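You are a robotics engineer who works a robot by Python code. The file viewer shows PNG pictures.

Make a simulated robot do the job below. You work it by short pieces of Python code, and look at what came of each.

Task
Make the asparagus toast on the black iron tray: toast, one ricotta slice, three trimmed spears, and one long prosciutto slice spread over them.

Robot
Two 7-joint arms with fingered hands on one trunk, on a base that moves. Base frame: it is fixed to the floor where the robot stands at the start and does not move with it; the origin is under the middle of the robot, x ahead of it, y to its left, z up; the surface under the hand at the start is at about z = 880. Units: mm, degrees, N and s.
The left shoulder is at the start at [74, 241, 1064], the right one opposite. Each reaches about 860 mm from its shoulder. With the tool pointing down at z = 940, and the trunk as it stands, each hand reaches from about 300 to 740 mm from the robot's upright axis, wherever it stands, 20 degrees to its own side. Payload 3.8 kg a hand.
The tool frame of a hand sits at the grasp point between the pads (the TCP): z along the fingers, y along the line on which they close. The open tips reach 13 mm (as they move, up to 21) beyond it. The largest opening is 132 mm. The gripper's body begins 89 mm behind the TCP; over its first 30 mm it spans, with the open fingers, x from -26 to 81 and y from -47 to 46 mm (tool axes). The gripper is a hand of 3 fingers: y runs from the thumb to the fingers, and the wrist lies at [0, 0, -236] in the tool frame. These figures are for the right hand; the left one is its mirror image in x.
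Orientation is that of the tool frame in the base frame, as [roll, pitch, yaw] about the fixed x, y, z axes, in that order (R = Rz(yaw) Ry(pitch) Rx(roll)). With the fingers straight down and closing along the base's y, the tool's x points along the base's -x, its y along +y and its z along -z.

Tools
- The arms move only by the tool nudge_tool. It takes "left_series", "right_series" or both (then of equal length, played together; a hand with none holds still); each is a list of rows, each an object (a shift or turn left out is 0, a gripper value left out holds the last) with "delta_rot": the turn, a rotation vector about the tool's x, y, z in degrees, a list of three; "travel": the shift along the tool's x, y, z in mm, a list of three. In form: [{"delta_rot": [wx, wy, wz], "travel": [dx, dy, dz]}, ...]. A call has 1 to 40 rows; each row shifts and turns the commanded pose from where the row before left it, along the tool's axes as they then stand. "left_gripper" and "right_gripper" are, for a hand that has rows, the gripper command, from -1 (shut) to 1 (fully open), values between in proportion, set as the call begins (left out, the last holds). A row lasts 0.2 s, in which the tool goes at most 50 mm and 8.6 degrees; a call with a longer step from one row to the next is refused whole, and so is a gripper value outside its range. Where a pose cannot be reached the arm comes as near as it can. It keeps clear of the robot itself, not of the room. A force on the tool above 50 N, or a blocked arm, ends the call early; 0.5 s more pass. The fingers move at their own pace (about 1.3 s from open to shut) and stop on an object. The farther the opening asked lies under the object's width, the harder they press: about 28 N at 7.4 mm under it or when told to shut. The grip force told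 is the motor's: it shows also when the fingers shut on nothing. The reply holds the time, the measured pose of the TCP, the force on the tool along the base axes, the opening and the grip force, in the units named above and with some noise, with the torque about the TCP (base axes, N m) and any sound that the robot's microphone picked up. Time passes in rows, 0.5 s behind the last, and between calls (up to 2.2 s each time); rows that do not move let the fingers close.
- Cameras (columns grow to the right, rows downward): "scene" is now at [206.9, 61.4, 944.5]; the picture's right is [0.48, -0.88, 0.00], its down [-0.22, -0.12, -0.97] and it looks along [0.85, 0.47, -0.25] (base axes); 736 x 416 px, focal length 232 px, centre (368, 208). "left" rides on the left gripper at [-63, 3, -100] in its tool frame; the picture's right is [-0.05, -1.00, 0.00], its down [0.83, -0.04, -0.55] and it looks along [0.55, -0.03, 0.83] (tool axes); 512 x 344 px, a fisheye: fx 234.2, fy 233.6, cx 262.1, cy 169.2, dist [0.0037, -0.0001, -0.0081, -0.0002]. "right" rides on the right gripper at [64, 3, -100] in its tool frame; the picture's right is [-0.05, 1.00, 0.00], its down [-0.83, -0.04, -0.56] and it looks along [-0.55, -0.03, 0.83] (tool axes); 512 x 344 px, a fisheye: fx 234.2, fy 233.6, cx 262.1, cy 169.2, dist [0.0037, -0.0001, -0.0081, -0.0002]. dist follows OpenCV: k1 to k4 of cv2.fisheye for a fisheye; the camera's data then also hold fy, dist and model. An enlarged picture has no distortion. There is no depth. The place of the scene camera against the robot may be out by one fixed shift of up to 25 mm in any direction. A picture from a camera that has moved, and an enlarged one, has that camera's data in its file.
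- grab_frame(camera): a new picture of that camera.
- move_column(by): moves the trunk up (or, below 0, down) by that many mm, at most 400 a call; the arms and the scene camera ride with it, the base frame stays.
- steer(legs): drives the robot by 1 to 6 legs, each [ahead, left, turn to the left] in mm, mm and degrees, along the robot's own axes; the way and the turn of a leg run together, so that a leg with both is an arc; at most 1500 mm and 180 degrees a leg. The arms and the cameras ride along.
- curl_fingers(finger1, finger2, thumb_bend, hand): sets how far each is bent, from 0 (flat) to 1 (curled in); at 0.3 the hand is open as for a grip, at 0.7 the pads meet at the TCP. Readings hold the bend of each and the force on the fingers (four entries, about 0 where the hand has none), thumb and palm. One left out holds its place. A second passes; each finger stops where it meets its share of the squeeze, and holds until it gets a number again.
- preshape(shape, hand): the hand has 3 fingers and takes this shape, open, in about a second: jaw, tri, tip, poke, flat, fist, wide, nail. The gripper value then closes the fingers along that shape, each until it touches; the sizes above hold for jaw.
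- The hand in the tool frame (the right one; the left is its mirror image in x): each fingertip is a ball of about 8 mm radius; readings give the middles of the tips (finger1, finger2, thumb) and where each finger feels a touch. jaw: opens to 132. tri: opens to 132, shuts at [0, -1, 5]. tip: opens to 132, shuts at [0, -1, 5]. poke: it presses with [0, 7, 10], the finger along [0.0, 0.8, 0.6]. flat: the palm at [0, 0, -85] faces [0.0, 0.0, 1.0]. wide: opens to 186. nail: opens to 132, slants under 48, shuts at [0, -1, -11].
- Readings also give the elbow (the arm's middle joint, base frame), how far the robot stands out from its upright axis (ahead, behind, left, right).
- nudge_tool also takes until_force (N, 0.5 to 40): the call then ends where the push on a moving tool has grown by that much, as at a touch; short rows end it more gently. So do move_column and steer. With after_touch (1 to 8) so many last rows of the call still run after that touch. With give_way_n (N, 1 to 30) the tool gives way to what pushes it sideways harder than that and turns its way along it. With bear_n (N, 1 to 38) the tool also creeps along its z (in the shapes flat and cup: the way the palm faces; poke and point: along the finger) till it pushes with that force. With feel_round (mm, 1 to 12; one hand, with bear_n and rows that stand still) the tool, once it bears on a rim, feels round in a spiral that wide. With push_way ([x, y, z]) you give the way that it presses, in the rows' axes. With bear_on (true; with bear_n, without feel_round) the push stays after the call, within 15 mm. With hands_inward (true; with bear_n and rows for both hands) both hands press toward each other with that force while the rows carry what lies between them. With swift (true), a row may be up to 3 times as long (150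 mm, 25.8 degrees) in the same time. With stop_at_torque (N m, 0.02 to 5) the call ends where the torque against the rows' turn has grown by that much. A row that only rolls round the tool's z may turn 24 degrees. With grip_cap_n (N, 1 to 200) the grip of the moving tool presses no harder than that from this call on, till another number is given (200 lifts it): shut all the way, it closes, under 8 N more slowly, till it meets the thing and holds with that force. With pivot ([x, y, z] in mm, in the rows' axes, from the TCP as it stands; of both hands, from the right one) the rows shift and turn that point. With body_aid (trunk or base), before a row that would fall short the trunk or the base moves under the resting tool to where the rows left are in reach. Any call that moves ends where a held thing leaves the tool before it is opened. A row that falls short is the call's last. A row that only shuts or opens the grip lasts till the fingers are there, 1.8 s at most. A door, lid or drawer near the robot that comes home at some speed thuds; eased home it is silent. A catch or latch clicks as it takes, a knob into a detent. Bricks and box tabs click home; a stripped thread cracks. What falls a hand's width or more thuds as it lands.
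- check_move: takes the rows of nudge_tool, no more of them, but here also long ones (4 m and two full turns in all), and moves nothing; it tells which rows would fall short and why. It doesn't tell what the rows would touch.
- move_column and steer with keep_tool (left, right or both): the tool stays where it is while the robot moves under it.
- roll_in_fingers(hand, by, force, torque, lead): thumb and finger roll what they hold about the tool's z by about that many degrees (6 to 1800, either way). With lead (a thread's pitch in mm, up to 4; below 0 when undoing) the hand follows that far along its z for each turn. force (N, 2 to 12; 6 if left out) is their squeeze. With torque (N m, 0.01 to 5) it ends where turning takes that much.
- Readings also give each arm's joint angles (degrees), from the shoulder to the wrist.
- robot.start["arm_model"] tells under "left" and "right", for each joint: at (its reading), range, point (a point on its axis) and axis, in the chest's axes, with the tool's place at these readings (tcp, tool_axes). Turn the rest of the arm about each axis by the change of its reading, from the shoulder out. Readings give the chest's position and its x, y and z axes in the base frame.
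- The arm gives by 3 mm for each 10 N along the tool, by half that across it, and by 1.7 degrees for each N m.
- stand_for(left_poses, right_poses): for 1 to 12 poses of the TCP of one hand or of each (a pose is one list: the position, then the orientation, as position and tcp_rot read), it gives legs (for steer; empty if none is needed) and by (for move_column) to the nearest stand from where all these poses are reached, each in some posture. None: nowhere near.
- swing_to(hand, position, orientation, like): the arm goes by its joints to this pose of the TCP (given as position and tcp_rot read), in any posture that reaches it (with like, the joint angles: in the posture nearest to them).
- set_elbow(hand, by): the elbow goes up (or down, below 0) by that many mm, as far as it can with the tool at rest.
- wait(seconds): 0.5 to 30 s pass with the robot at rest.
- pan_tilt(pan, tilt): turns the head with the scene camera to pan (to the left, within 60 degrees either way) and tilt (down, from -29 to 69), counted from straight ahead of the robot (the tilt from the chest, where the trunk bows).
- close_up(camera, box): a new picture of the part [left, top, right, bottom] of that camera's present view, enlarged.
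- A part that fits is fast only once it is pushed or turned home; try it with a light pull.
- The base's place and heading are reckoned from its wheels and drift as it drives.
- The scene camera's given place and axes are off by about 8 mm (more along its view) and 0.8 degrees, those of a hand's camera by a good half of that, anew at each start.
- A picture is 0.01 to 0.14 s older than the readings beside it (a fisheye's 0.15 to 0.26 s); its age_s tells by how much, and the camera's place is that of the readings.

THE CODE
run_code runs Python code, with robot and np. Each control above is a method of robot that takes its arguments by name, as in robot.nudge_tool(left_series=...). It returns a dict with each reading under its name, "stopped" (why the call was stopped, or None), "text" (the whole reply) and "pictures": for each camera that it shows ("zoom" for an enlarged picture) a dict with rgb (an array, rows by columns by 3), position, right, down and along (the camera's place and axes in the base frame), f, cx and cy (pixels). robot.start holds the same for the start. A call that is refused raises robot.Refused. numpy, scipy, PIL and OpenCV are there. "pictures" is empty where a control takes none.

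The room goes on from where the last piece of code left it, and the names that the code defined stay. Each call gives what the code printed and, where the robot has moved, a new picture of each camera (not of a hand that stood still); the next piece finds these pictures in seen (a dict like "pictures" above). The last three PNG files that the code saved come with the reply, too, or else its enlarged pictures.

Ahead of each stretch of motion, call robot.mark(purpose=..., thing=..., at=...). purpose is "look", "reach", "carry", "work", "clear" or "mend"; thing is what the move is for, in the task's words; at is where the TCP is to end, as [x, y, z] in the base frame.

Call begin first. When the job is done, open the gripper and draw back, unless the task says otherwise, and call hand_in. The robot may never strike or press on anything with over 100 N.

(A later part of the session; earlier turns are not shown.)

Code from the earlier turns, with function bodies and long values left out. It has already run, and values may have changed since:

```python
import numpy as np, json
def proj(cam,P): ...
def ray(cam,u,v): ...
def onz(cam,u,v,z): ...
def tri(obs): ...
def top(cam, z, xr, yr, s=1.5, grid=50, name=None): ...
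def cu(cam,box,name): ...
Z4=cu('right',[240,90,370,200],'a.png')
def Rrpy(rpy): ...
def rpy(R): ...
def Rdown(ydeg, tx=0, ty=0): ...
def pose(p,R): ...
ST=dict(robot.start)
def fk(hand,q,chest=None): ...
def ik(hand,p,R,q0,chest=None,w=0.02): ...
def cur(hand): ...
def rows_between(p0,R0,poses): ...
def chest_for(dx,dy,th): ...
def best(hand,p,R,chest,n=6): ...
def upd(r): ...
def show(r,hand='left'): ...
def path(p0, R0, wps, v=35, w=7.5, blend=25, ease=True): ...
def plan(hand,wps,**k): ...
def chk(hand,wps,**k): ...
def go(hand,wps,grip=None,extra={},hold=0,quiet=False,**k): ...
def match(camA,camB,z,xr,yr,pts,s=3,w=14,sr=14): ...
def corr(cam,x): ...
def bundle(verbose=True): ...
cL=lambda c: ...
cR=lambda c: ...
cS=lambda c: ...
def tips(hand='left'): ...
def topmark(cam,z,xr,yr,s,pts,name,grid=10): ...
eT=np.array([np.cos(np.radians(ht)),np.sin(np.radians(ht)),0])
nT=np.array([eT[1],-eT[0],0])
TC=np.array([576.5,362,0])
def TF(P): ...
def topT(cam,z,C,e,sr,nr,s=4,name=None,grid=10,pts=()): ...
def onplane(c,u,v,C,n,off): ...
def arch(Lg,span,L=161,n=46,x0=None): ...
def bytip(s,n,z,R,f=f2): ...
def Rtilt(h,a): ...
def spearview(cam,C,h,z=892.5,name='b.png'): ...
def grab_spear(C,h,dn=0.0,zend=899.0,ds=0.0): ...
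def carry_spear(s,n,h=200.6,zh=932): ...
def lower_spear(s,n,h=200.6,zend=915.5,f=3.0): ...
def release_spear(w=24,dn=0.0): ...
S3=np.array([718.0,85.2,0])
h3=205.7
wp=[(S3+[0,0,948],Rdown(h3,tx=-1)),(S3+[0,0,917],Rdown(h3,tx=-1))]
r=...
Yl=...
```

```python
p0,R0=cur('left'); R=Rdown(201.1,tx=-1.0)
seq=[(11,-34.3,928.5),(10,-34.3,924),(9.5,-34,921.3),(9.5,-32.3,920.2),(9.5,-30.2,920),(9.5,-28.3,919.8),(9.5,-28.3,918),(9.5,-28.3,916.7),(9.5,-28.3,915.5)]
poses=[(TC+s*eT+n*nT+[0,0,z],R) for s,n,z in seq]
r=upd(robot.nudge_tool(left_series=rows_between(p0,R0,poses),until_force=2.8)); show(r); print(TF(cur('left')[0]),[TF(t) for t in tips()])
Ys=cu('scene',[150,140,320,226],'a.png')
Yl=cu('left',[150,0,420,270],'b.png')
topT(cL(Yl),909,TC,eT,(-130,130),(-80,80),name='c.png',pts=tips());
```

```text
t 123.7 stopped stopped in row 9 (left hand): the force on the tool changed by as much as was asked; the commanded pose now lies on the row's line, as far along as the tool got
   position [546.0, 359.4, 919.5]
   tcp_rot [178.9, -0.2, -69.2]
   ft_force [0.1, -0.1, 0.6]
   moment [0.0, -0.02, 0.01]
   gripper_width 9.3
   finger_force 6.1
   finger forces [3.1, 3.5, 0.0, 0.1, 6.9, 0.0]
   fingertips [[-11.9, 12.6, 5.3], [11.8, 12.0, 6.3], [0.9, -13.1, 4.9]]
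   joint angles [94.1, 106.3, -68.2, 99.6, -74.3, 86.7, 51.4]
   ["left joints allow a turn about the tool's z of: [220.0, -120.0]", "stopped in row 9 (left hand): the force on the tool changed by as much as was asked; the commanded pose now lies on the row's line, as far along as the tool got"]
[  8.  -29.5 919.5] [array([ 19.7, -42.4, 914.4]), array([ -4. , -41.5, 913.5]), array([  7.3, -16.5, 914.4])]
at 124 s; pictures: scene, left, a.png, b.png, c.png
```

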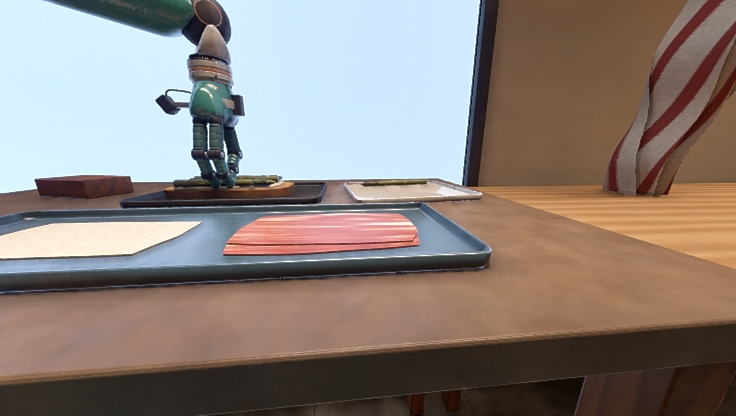

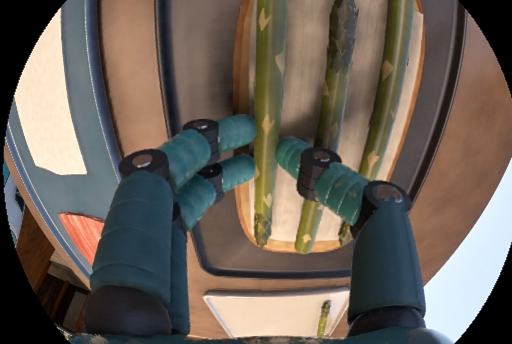

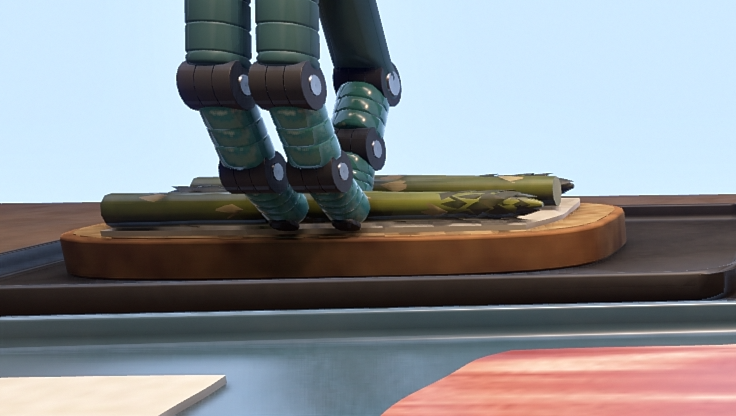

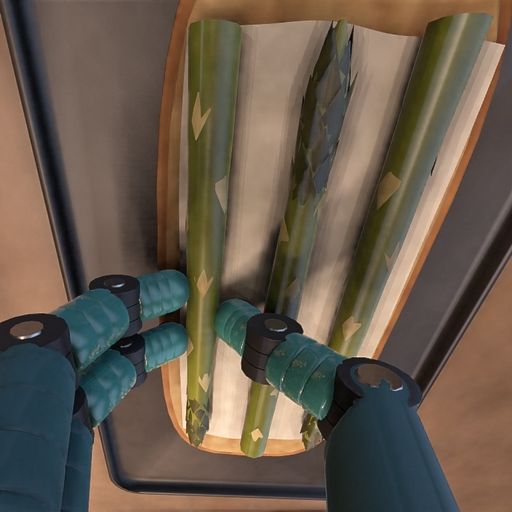

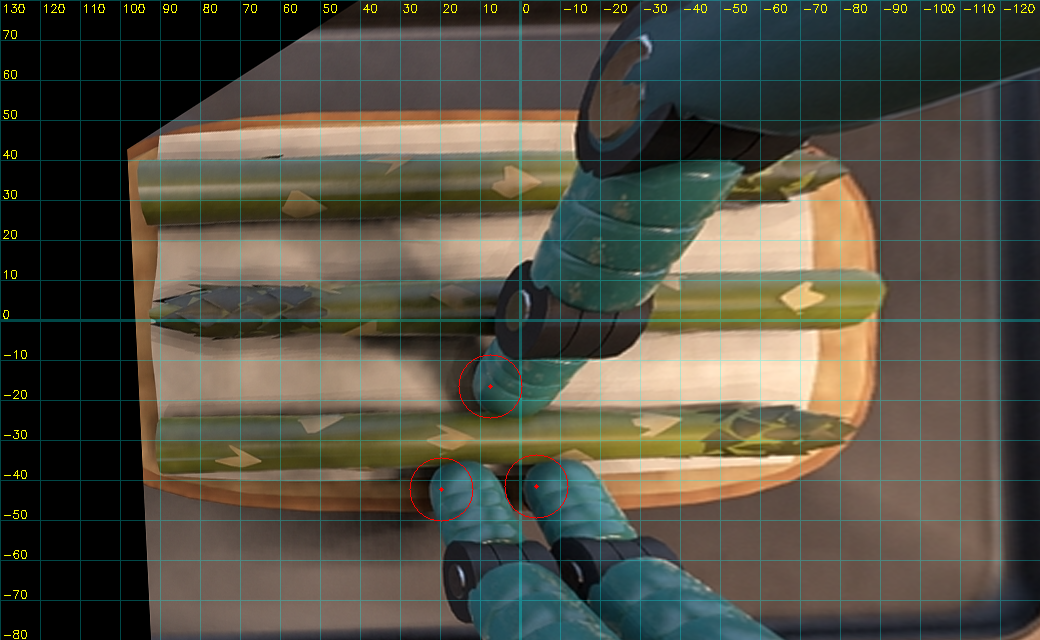

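```python
release_spear(w=16,dn=-2.0)
Ys=cu('scene',[150,140,320,226],'a.png')
Yl=cu('left',[150,0,420,270],'b.png')
topT(cL(Yl),909,TC,eT,(-130,130),(-80,80),name='c.png',pts=tips());
```

```text
t 125.1 stopped None
   position [544.4, 358.0, 945.2]
   tcp_rot [179.0, -0.4, -69.2]
   ft_force [-0.4, -0.4, 0.1]
   moment [0.0, 0.01, -0.04]
   gripper_width 15.8
   finger_force 0.0
   finger forces [0.0, 0.0, 0.1, 0.0, 0.1, 0.1]
   fingertips [[-12.3, 15.9, 4.3], [11.8, 16.0, 5.1], [0.1, -17.1, 3.8]]
   joint angles [96.1, 106.6, -65.8, 98.7, -73.5, 91.1, 51.6]
   ["left joints allow a turn about the tool's z of: [220.0, -120.0]"]
at 125 s; pictures: scene, left, a.png, b.png, c.png
```

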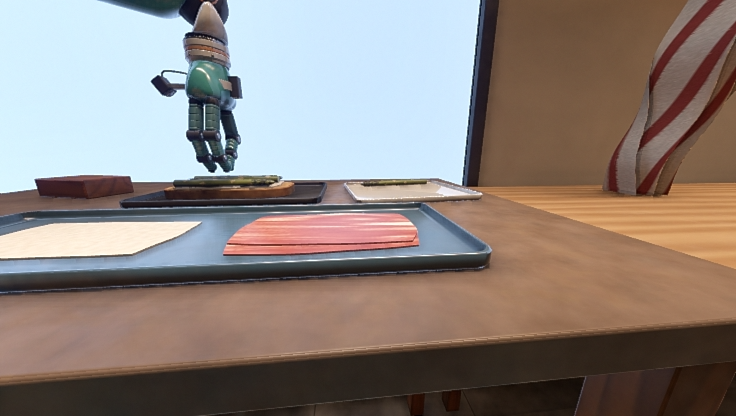

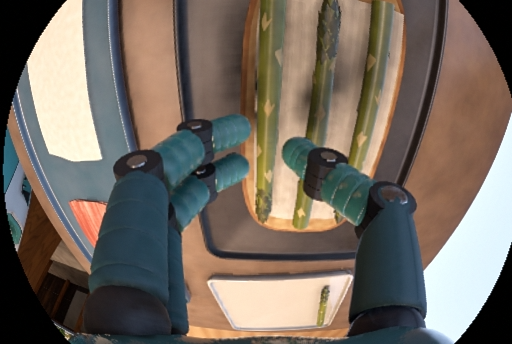

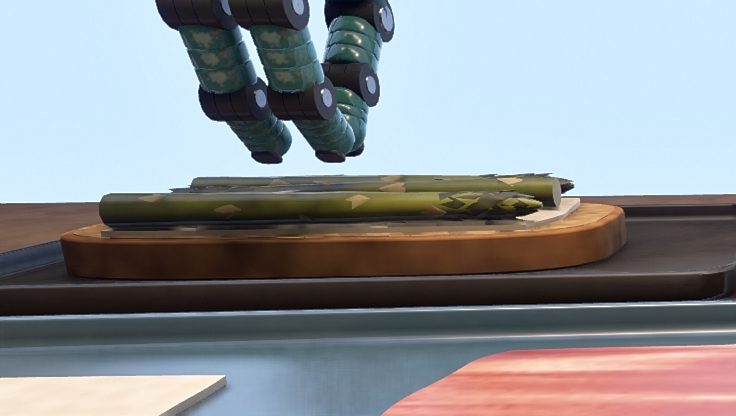

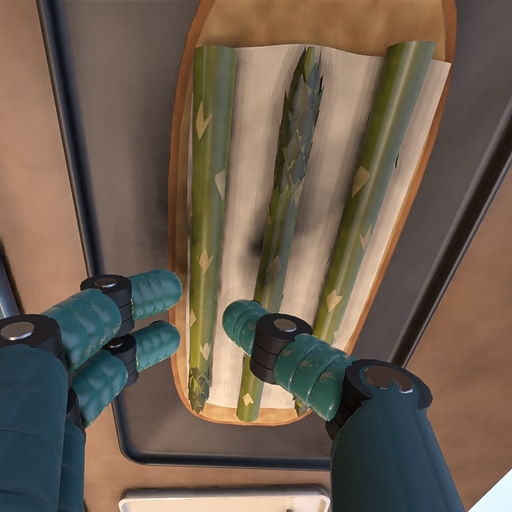

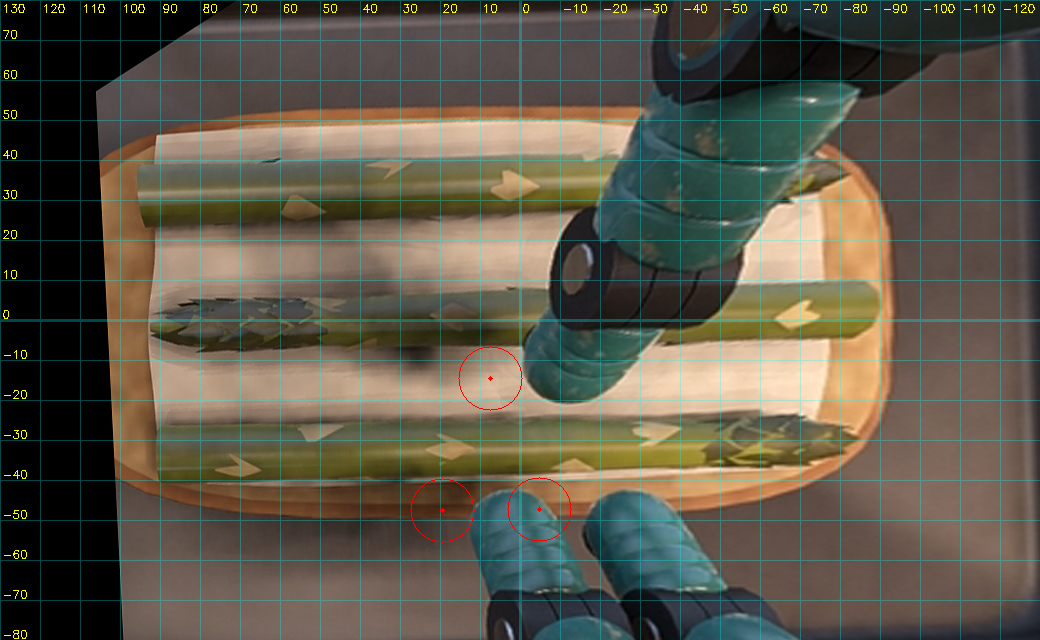

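```python
PC=np.array([438.5,116.5,0]); hp=107.2
eP=np.array([np.cos(np.radians(hp)),np.sin(np.radians(hp)),0]); nP=np.array([eP[1],-eP[0],0])
topT(cR(Z4),889,PC,eP,(-110,110),(-80,80),s=4.5,name='a.png')
Yr=cu('right',[295,70,420,185],'b.png')
topT(cR(Yr),889,PC,eP,(-110,110),(-80,80),s=4.5,name='b.png')
Ys=cu('scene',[210,180,440,280],'c.png')
```

```text
at 125 s; pictures: a.png, b.png, c.png
```

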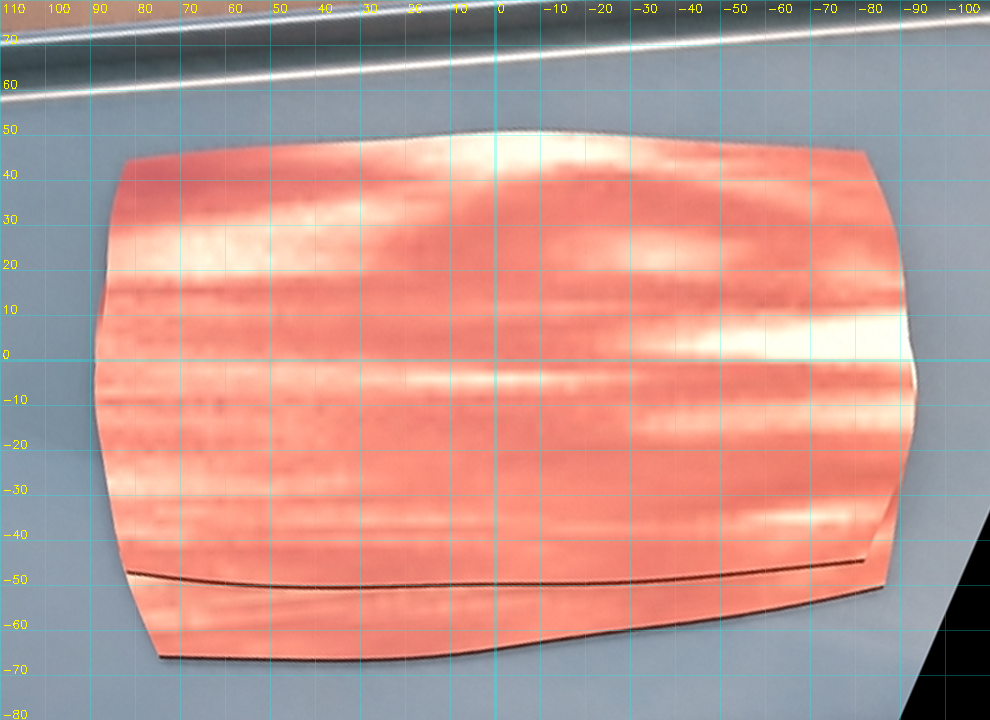

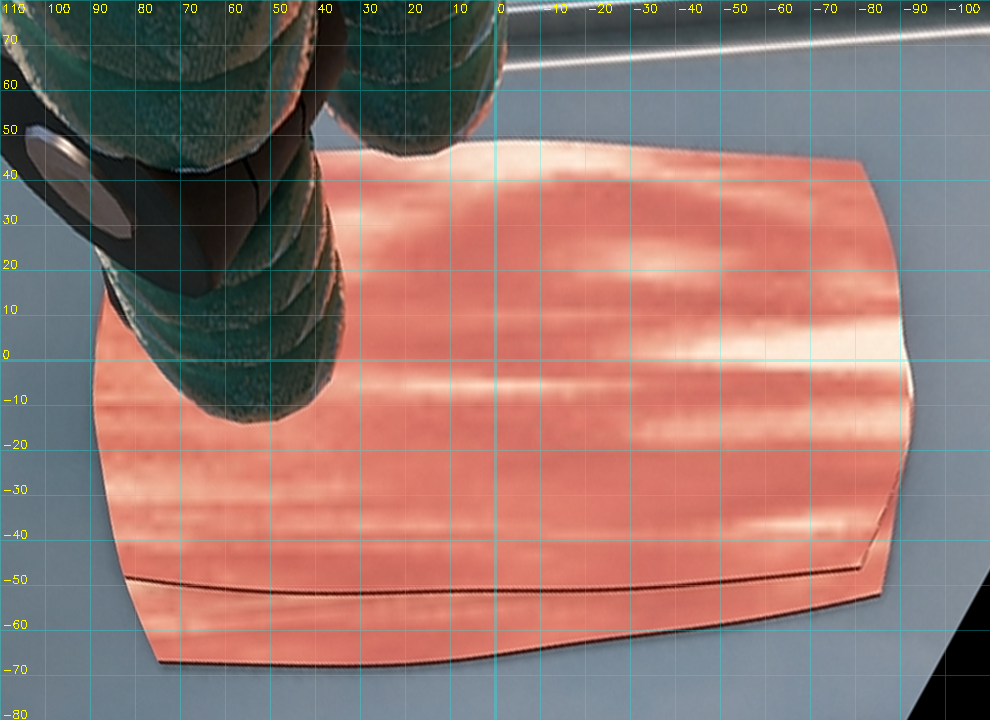

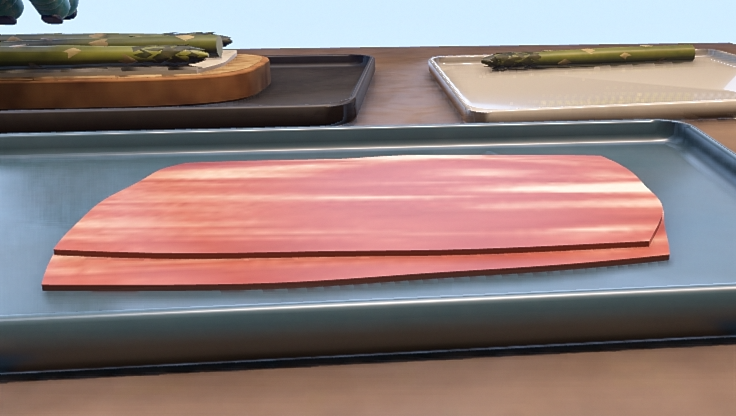

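```python
GP=PC-41.3*eP-1*nP
robot.mark(purpose='reach',thing='prosciutto slice',at=[float(a) for a in GP+[0,0,902]])
Rp=Rdown(hp,tx=-0.9)
wp=[(GP+[10,25,950],Rdown(hp+8,tx=-0.9)),(GP+[0,0,910],Rp)]
r=chk('left',wp,v=30,w=8,blend=26)
if 'every row' in r['text']:
    r=go('left',wp,v=30,w=8,blend=26,grip=56/66-1)
    Yl=cu('left',[90,20,410,270],'a.png')
    topT(cL(Yl),889,PC,eP,(-110,110),(-80,80),s=4.5,name='b.png',pts=tips())
    Ys=cu('scene',[260,160,440,262],'c.png')
    print([((t-PC)@eP).round(1) for t in tips()],[t[2].round(1) for t in tips()])
```

```text
14 every row is in reach
left fingertips at the last pose, as now bent (base frame): [[457.0, 97.0, 905.0], [434.0, 90.0, 905.0], [456.0, 62.0, 905.0]]
t 128.3 stopped None
   position [450.4, 77.8, 907.8]
   tcp_rot [178.6, -0.2, -162.6]
   ft_force [-0.8, -0.4, 0.0]
   moment [0.02, -0.01, 0.01]
   gripper_width 55.0
   finger_force 0.0
   finger forces [0.0, 0.0, 0.0, 0.1, 0.0, 0.0]
   fingertips [[-11.9, 36.0, 4.9], [12.3, 34.5, 5.5], [-0.5, -36.9, 4.2]]
   joint angles [104.9, 72.3, -61.0, 123.0, -79.7, 96.4, 16.5]
   ["left joints allow a turn about the tool's z of: [190.0, -150.0]"]
[np.float64(-4.3), np.float64(-5.9), np.float64(-77.3)] [np.float64(903.7), np.float64(903.2), np.float64(902.7)]
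at 128 s; pictures: scene, left, a.png, b.png, c.png
```

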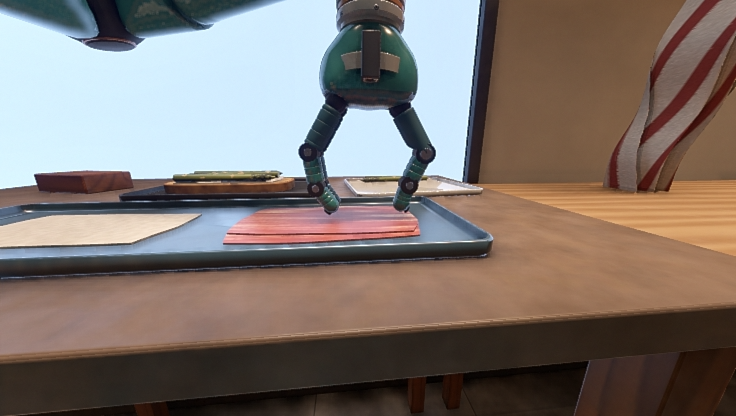

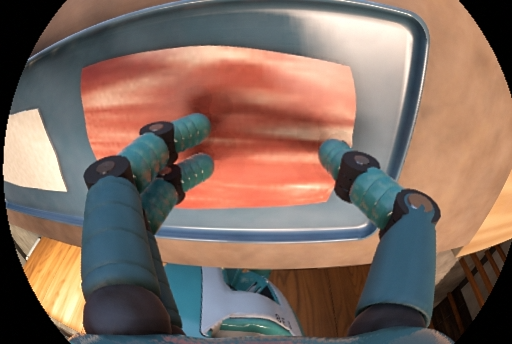

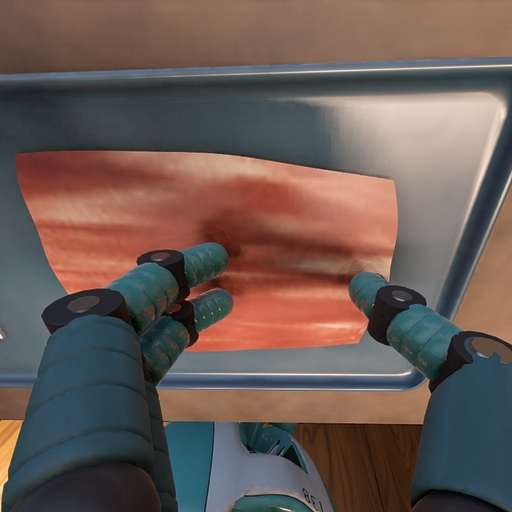

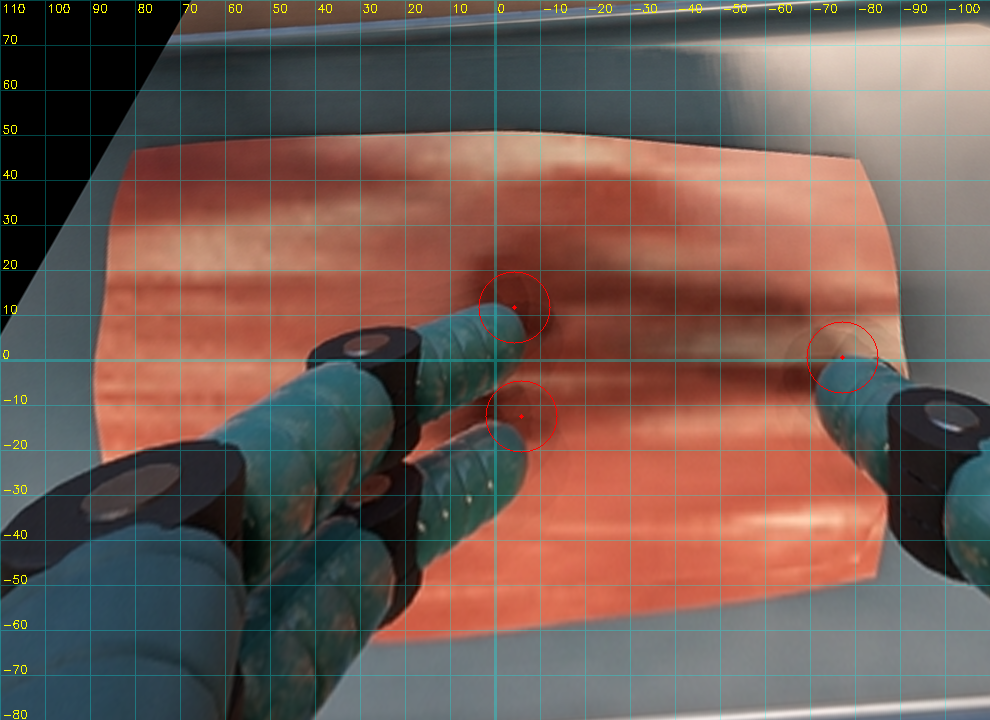

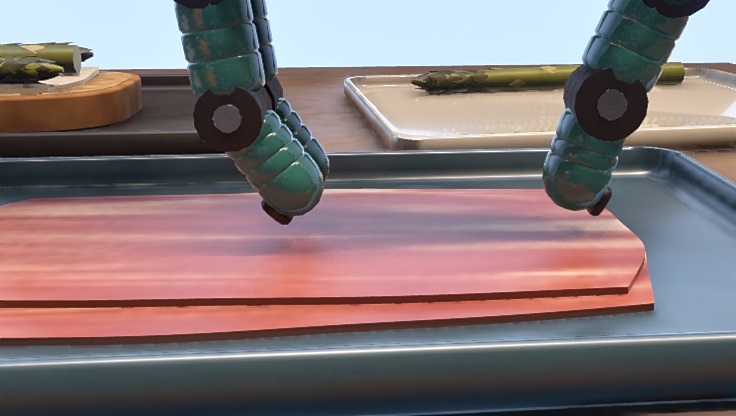

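```python
rows=[{'travel':[0,0,2.0],'delta_rot':[0.6,0,0]},{'travel':[0,0,1.0]}]+[{'travel':[0,0,0]}]*5
r=upd(robot.nudge_tool(left_series=rows,bear_n=5.0)); show(r)
print([t[2].round(1) for t in tips()])
if ST['left_ft_force'][2]>3.5:
    r=upd(robot.nudge_tool(left_series=[{'travel':[0,0,0]}]*3,left_gripper=32/66-1,bear_n=5.0,grip_cap_n=15)); show(r)
Ys=cu('scene',[260,160,440,262],'a.png')
Yl=cu('left',[90,20,410,270],'b.png')
```

```text
t 130.2 stopped None
   position [451.0, 77.0, 901.3]
   tcp_rot [179.5, -0.1, -162.6]
   ft_force [-0.2, 0.2, 5.9]
   moment [0.12, 0.05, 0.0]
   gripper_width 55.9
   finger_force 0.0
   finger forces [0.0, 0.1, 0.1, 0.0, 0.0, 0.0]
   fingertips [[-11.9, 36.0, 4.9], [12.6, 35.2, 5.5], [-0.5, -36.9, 4.2]]
   joint angles [103.8, 72.7, -61.0, 123.6, -80.8, 95.1, 16.4]
   ["left joints allow a turn about the tool's z of: [190.0, -150.0]"]
[np.float64(896.7), np.float64(896.1), np.float64(896.8)]
t 131.7 stopped stopped in row 3 (left hand): the held thing left the tool; the commanded pose is now the measured one
   position [451.0, 76.8, 900.8]
   tcp_rot [179.6, -0.1, -162.6]
   ft_force [-0.1, -1.1, 5.4]
   moment [0.05, 0.03, 0.02]
   gripper_width 29.6
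   finger_force 0.1
   finger forces [0.0, 0.0, 0.0, 0.1, 0.0, 0.1]
   fingertips [[-11.7, 20.9, 4.9], [12.1, 22.2, 4.4], [1.0, -22.1, 3.0]]
   joint angles [103.7, 72.8, -61.0, 123.7, -80.9, 94.9, 16.3]
   ["left joints allow a turn about the tool's z of: [190.0, -150.0]", 'stopped in row 3 (left hand): the held thing left the tool; the commanded pose is now the measured one']
at 132 s; pictures: scene, left, a.png, b.png
```

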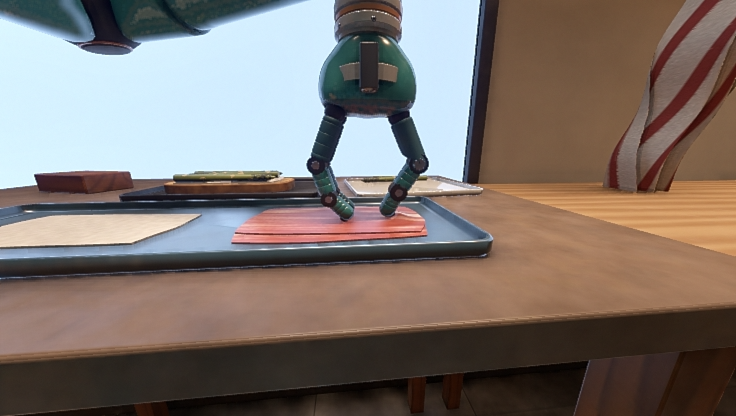

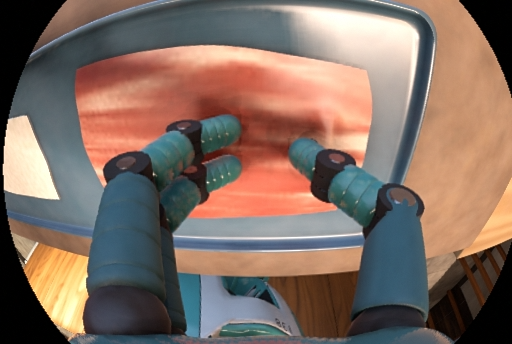

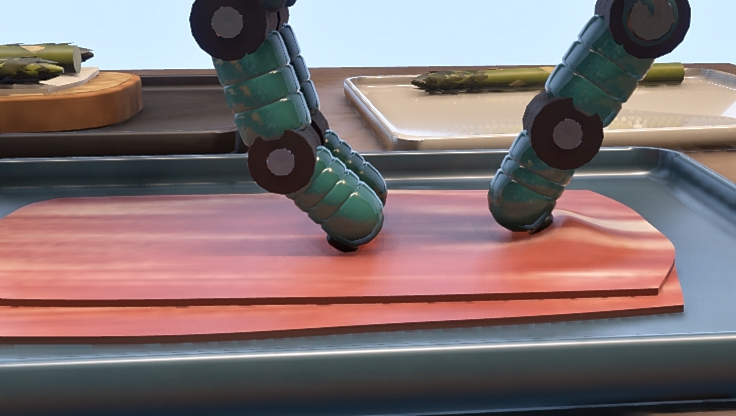

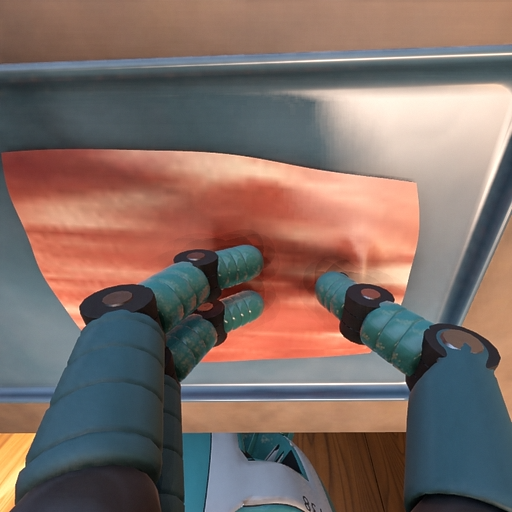

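```python
Ys2=cu('scene',[360,190,440,240],'a.png')
Yl2=cu('left',[270,90,390,210],'b.png')
topT(cL(Yl),889,PC,eP,(-110,110),(-80,80),s=4.5,name='c.png',pts=tips());
print([((t-PC)@eP).round(1) for t in tips()],[t[2].round(1) for t in tips()])
```

```text
[np.float64(-20.6), np.float64(-19.4), np.float64(-63.7)] [np.float64(896.0), np.float64(896.6), np.float64(897.6)]
at 132 s; pictures: a.png, b.png, c.png
```

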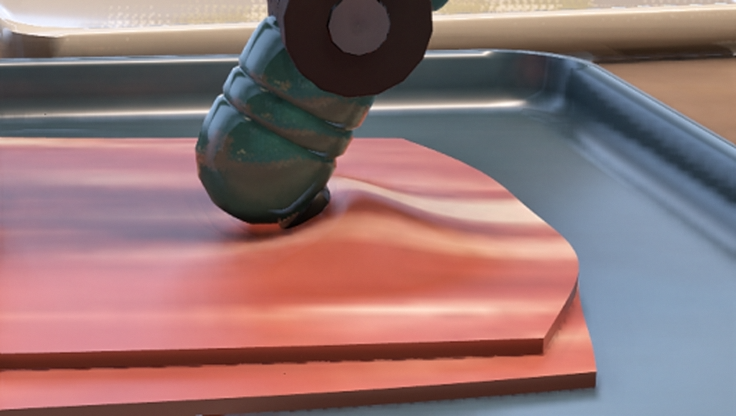

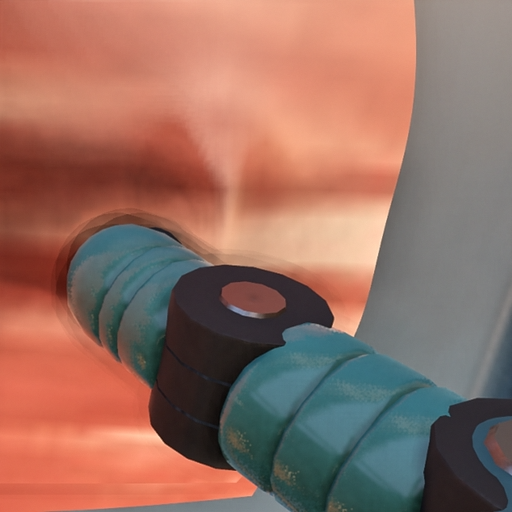

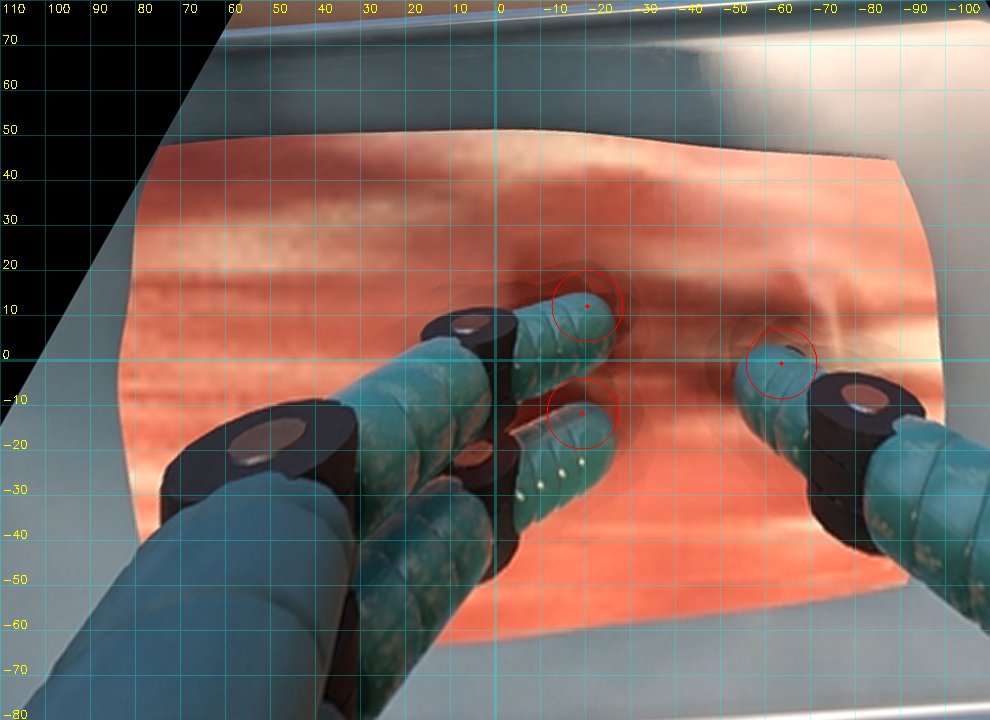

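```python
GP=PC-50.8*eP-0.5*nP
robot.mark(purpose='mend',thing='prosciutto slice',at=[float(a) for a in GP+[0,0,901]])
p0,R0=cur('left')
r=upd(robot.nudge_tool(left_series=rows_between(p0,R0,[(p0+[0,0,5],R0),(p0+[0,0,9],R0)])))
Rp=Rdown(hp,tx=-1.1)
p0,R0=cur('left')
poses=[((p0+GP+[0,0,p0[2]])/2,Rp),(GP+[0,0,908],Rp),(GP+[0,0,906],Rp)]
r=upd(robot.nudge_tool(left_series=rows_between(p0,R0,poses),left_gripper=60/66-1)); show(r)
print([((t-PC)@eP).round(1) for t in tips()],[t[2].round(1) for t in tips()])
Ys=cu('scene',[290,170,460,266],'a.png')
Yl=cu('left',[90,20,410,270],'b.png')
topT(cL(Yl),889,PC,eP,(-110,110),(-80,80),s=4.5,name='c.png',pts=tips());
```

```text
t 133.5 stopped None
   position [454.1, 67.6, 905.9]
   tcp_rot [179.0, -0.2, -162.6]
   ft_force [0.5, -0.8, -0.4]
   moment [-0.02, 0.02, 0.02]
   gripper_width 58.8
   finger_force 0.0
   finger forces [0.1, 0.0, 0.1, 0.0, 0.0, 0.0]
   fingertips [[-12.6, 37.0, 4.8], [11.0, 37.2, 5.3], [-0.3, -39.0, 3.9]]
   joint angles [105.1, 70.3, -61.2, 121.6, -80.5, 96.5, 17.1]
   ["left joints allow a turn about the tool's z of: [190.0, -150.0]"]
[np.float64(-14.2), np.float64(-14.1), np.float64(-90.3)] [np.float64(901.7), np.float64(901.3), np.float64(901.3)]
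at 134 s; pictures: scene, left, a.png, b.png, c.png
```

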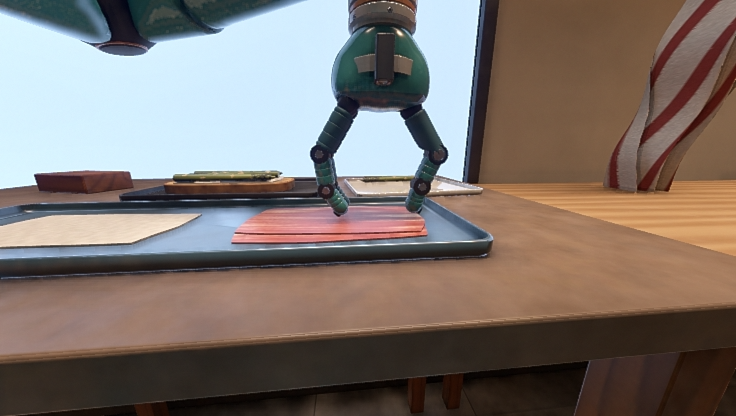

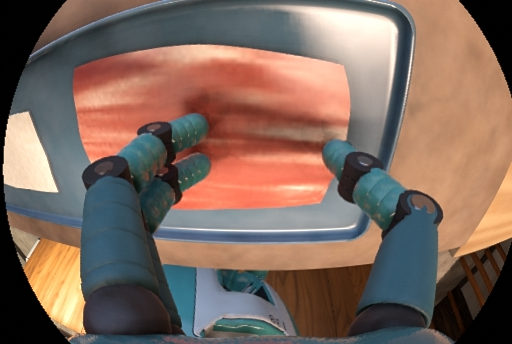

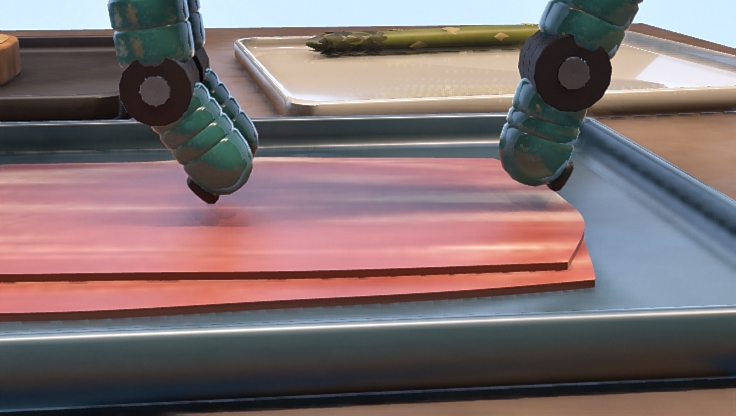

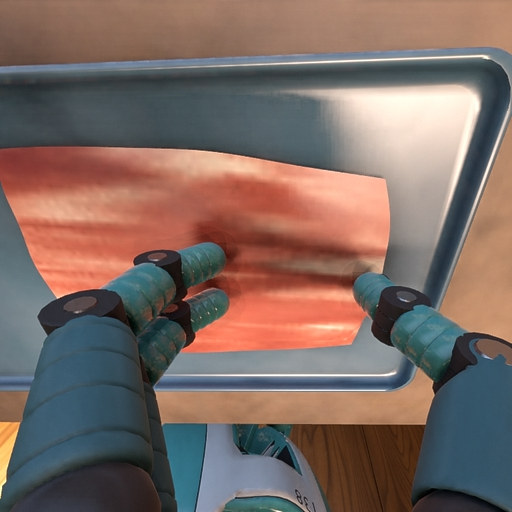

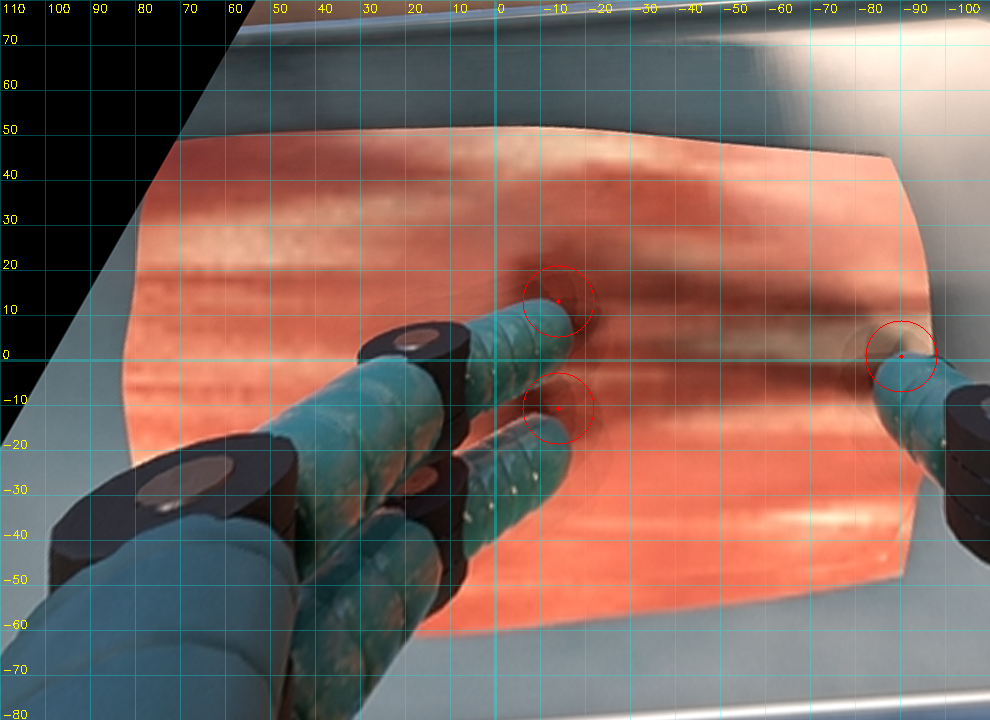

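```python
rows=[{'travel':[0,2.0,1.5]}]+[{'travel':[0,0,0]}]*6
r=upd(robot.nudge_tool(left_series=rows,bear_n=6.0)); show(r)
print([((t-PC)@eP).round(1) for t in tips()],[t[2].round(1) for t in tips()])
print('Ff-Ft',np.array(ST['left_moment'])@nP/0.038)
Ys=cu('scene',[290,170,460,266],'a.png')
```

```text
t 135.2 stopped None
   position [454.1, 69.7, 901.2]
   tcp_rot [179.2, -0.1, -162.5]
   ft_force [-0.3, 0.8, 6.0]
   moment [-0.12, -0.07, 0.0]
   gripper_width 59.9
   finger_force 0.0
   finger forces [0.0, 0.0, 0.0, 0.0, 0.0, 0.1]
   fingertips [[-11.9, 38.1, 4.7], [12.1, 37.8, 4.8], [-0.3, -39.0, 3.9]]
   joint angles [104.2, 70.7, -61.2, 122.2, -81.2, 95.8, 17.0]
   ["left joints allow a turn about the tool's z of: [190.0, -150.0]"]
[np.float64(-11.1), np.float64(-11.5), np.float64(-88.3)] [np.float64(897.0), np.float64(896.9), np.float64(896.8)]
Ff-Ft -3.5613938673095924
at 135 s; pictures: scene, left, a.png
```

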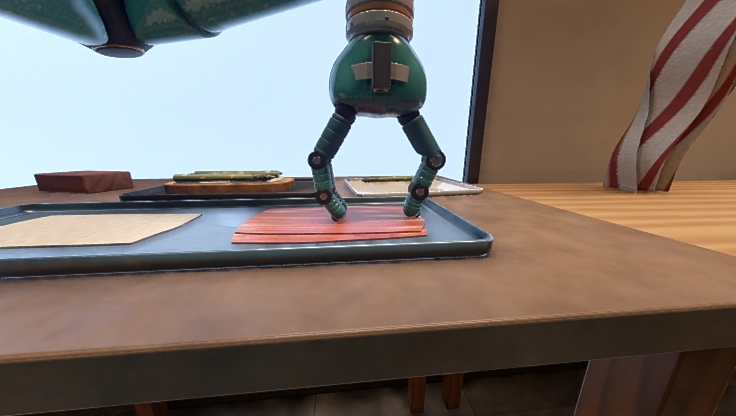

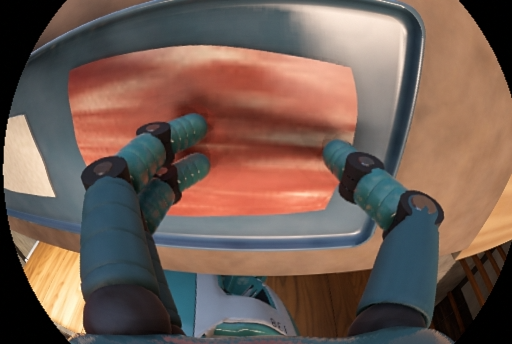

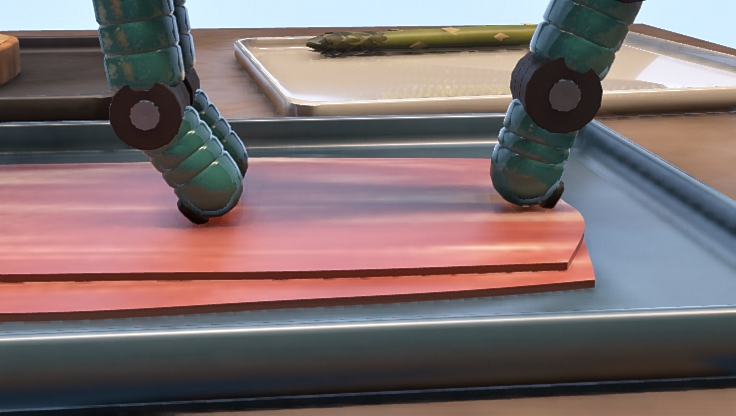

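```python
r=upd(robot.nudge_tool(left_series=[{'travel':[0,0,0],'delta_rot':[0.2,0,0]}]+[{'travel':[0,0,0]}]*2,bear_n=7.0)); 
print('Ff-Ft',np.array(ST['left_moment'])@nP/0.038,ST['left_ft_force'])
r=upd(robot.nudge_tool(left_series=[{'travel':[0,0,0]}]*3,left_gripper=36/66-1,bear_n=7.0,grip_cap_n=15)); show(r)
print([((t-PC)@eP).round(1) for t in tips()],[t[2].round(1) for t in tips()])
Ys=cu('scene',[290,170,460,266],'a.png')
Yl=cu('left',[90,20,410,270],'b.png')
```

```text
Ff-Ft 0.4070248584764308 [0.6, 0.5, 7.8]
t 137.2 stopped None
   position [453.6, 69.1, 899.0]
   tcp_rot [179.0, -0.2, -162.5]
   ft_force [-0.7, 1.0, 5.6]
   moment [0.03, 0.02, 0.01]
   gripper_width 23.6
   finger_force 2.8
   finger forces [0.0, 0.0, 0.1, 0.0, 0.0, 0.0]
   fingertips [[-12.0, 17.5, 4.0], [12.1, 17.2, 3.6], [0.1, -15.4, 1.4]]
   joint angles [104.1, 70.6, -61.4, 122.2, -81.3, 95.8, 17.0]
   ["left joints allow a turn about the tool's z of: [190.0, -150.0]"]
[np.float64(-32.1), np.float64(-32.5), np.float64(-65.1)] [np.float64(895.3), np.float64(895.7), np.float64(897.3)]
at 138 s; pictures: scene, left, a.png, b.png
```

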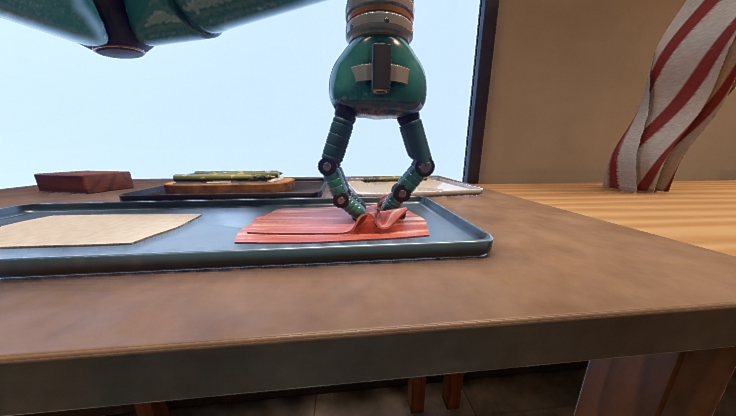

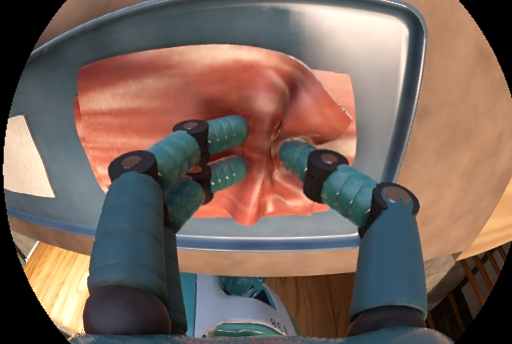

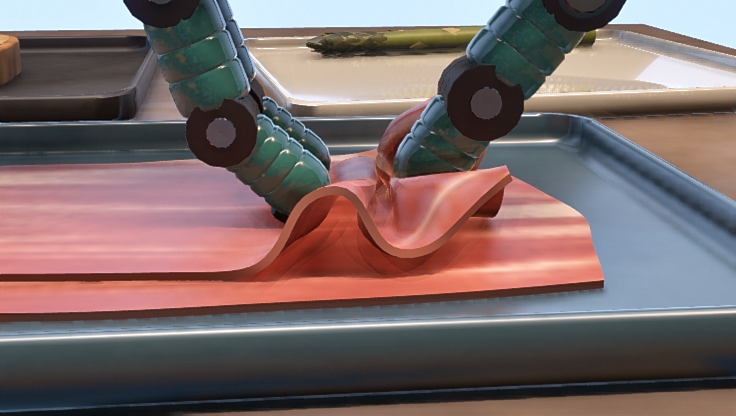

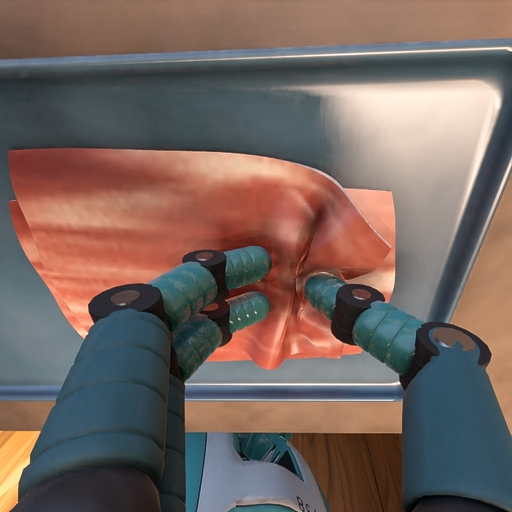

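```python
r=upd(robot.nudge_tool(left_series=[{'travel':[0,0,-1.2]}]*2+[{'travel':[0,0,0]}]*3,left_gripper=-1,grip_cap_n=6)); show(r)
print([((t-PC)@eP).round(1) for t in tips()],[t[2].round(1) for t in tips()])
Ys=cu('scene',[290,170,460,266],'a.png')
Yl=cu('left',[170,40,380,250],'b.png')
```

```text
t 139.0 stopped None
   position [452.6, 68.5, 900.5]
   tcp_rot [179.1, -0.2, -162.5]
   ft_force [0.6, -0.5, 3.0]
   moment [-0.05, 0.04, 0.0]
   gripper_width 13.8
   finger_force 6.3
   finger forces [0.0, 0.1, 0.0, 0.1, 0.0, 0.1]
   fingertips [[-12.1, 11.9, 3.5], [12.0, 11.9, 4.1], [0.2, -11.8, 2.5]]
   joint angles [104.2, 70.6, -61.3, 122.2, -81.2, 95.8, 17.0]
   ["left joints allow a turn about the tool's z of: [190.0, -150.0]"]
[np.float64(-38.0), np.float64(-38.1), np.float64(-61.8)] [np.float64(897.1), np.float64(896.6), np.float64(897.8)]
at 139 s; pictures: scene, left, a.png, b.png
```

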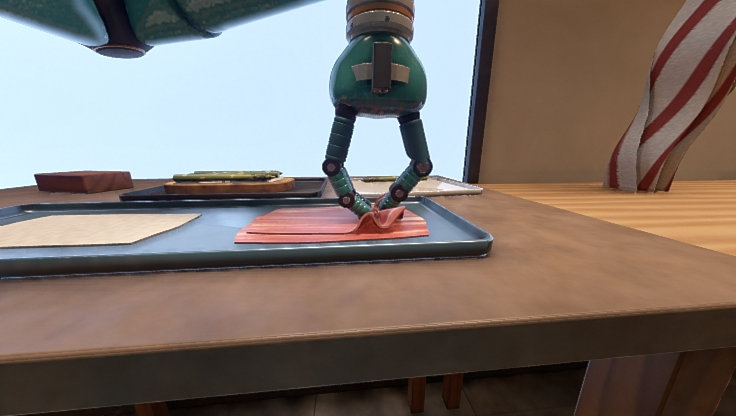

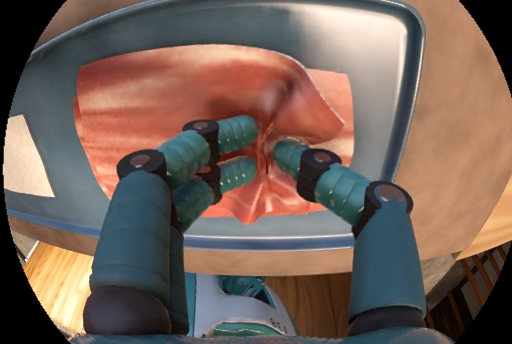

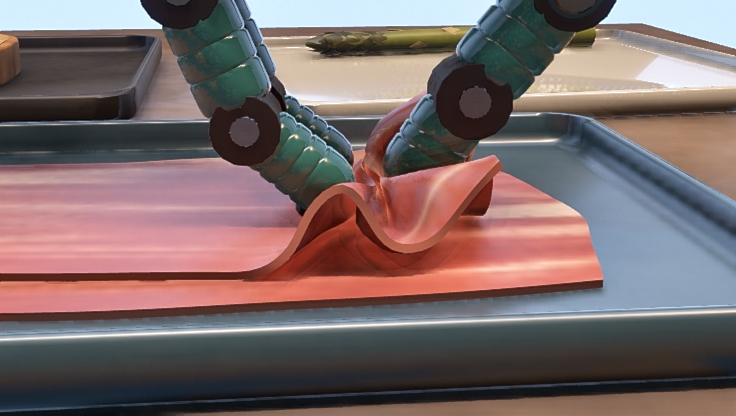

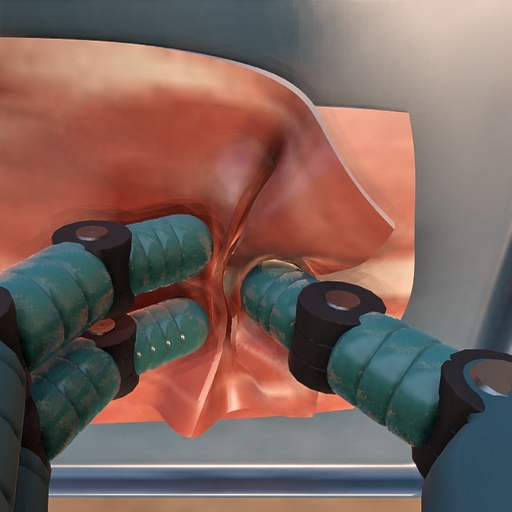

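```python
robot.mark(purpose='carry',thing='prosciutto slice',at=[float(a) for a in TC-20*eT+[0,0,935]])
p0,R0=cur('left'); Rp0=Rdown(hp)
poses=[(p0+[0,0,z]+s*eP,R) for s,z,R in [(0,2,R0),(0,4.5,R0),(0,8,R0),(0.5,13,Rp0),(1,20,Rp0),(2,28,Rp0),(4,36,Rp0),(6,42,Rp0)]]
r=upd(robot.nudge_tool(left_series=rows_between(p0,R0,poses))); show(r)
Ys=cu('scene',[230,125,460,255],'a.png')
Yl=cu('left',[130,30,400,270],'b.png')
```

```text
t 141.1 stopped None
   position [451.1, 74.2, 940.0]
   tcp_rot [-179.9, 0.2, -163.1]
   ft_force [-0.1, 0.7, -0.5]
   moment [-0.01, -0.01, -0.02]
   gripper_width 4.2
   finger_force 5.8
   finger forces [0.0, 0.0, 0.1, 0.0, 0.0, 0.1]
   fingertips [[-11.7, 7.7, 3.7], [11.8, 6.3, 4.2], [0.1, -6.5, 2.0]]
   joint angles [107.4, 72.8, -57.9, 121.9, -76.5, 98.8, 15.9]
   ["left joints allow a turn about the tool's z of: [190.0, -160.0]"]
at 141 s; pictures: scene, left, a.png, b.png
```

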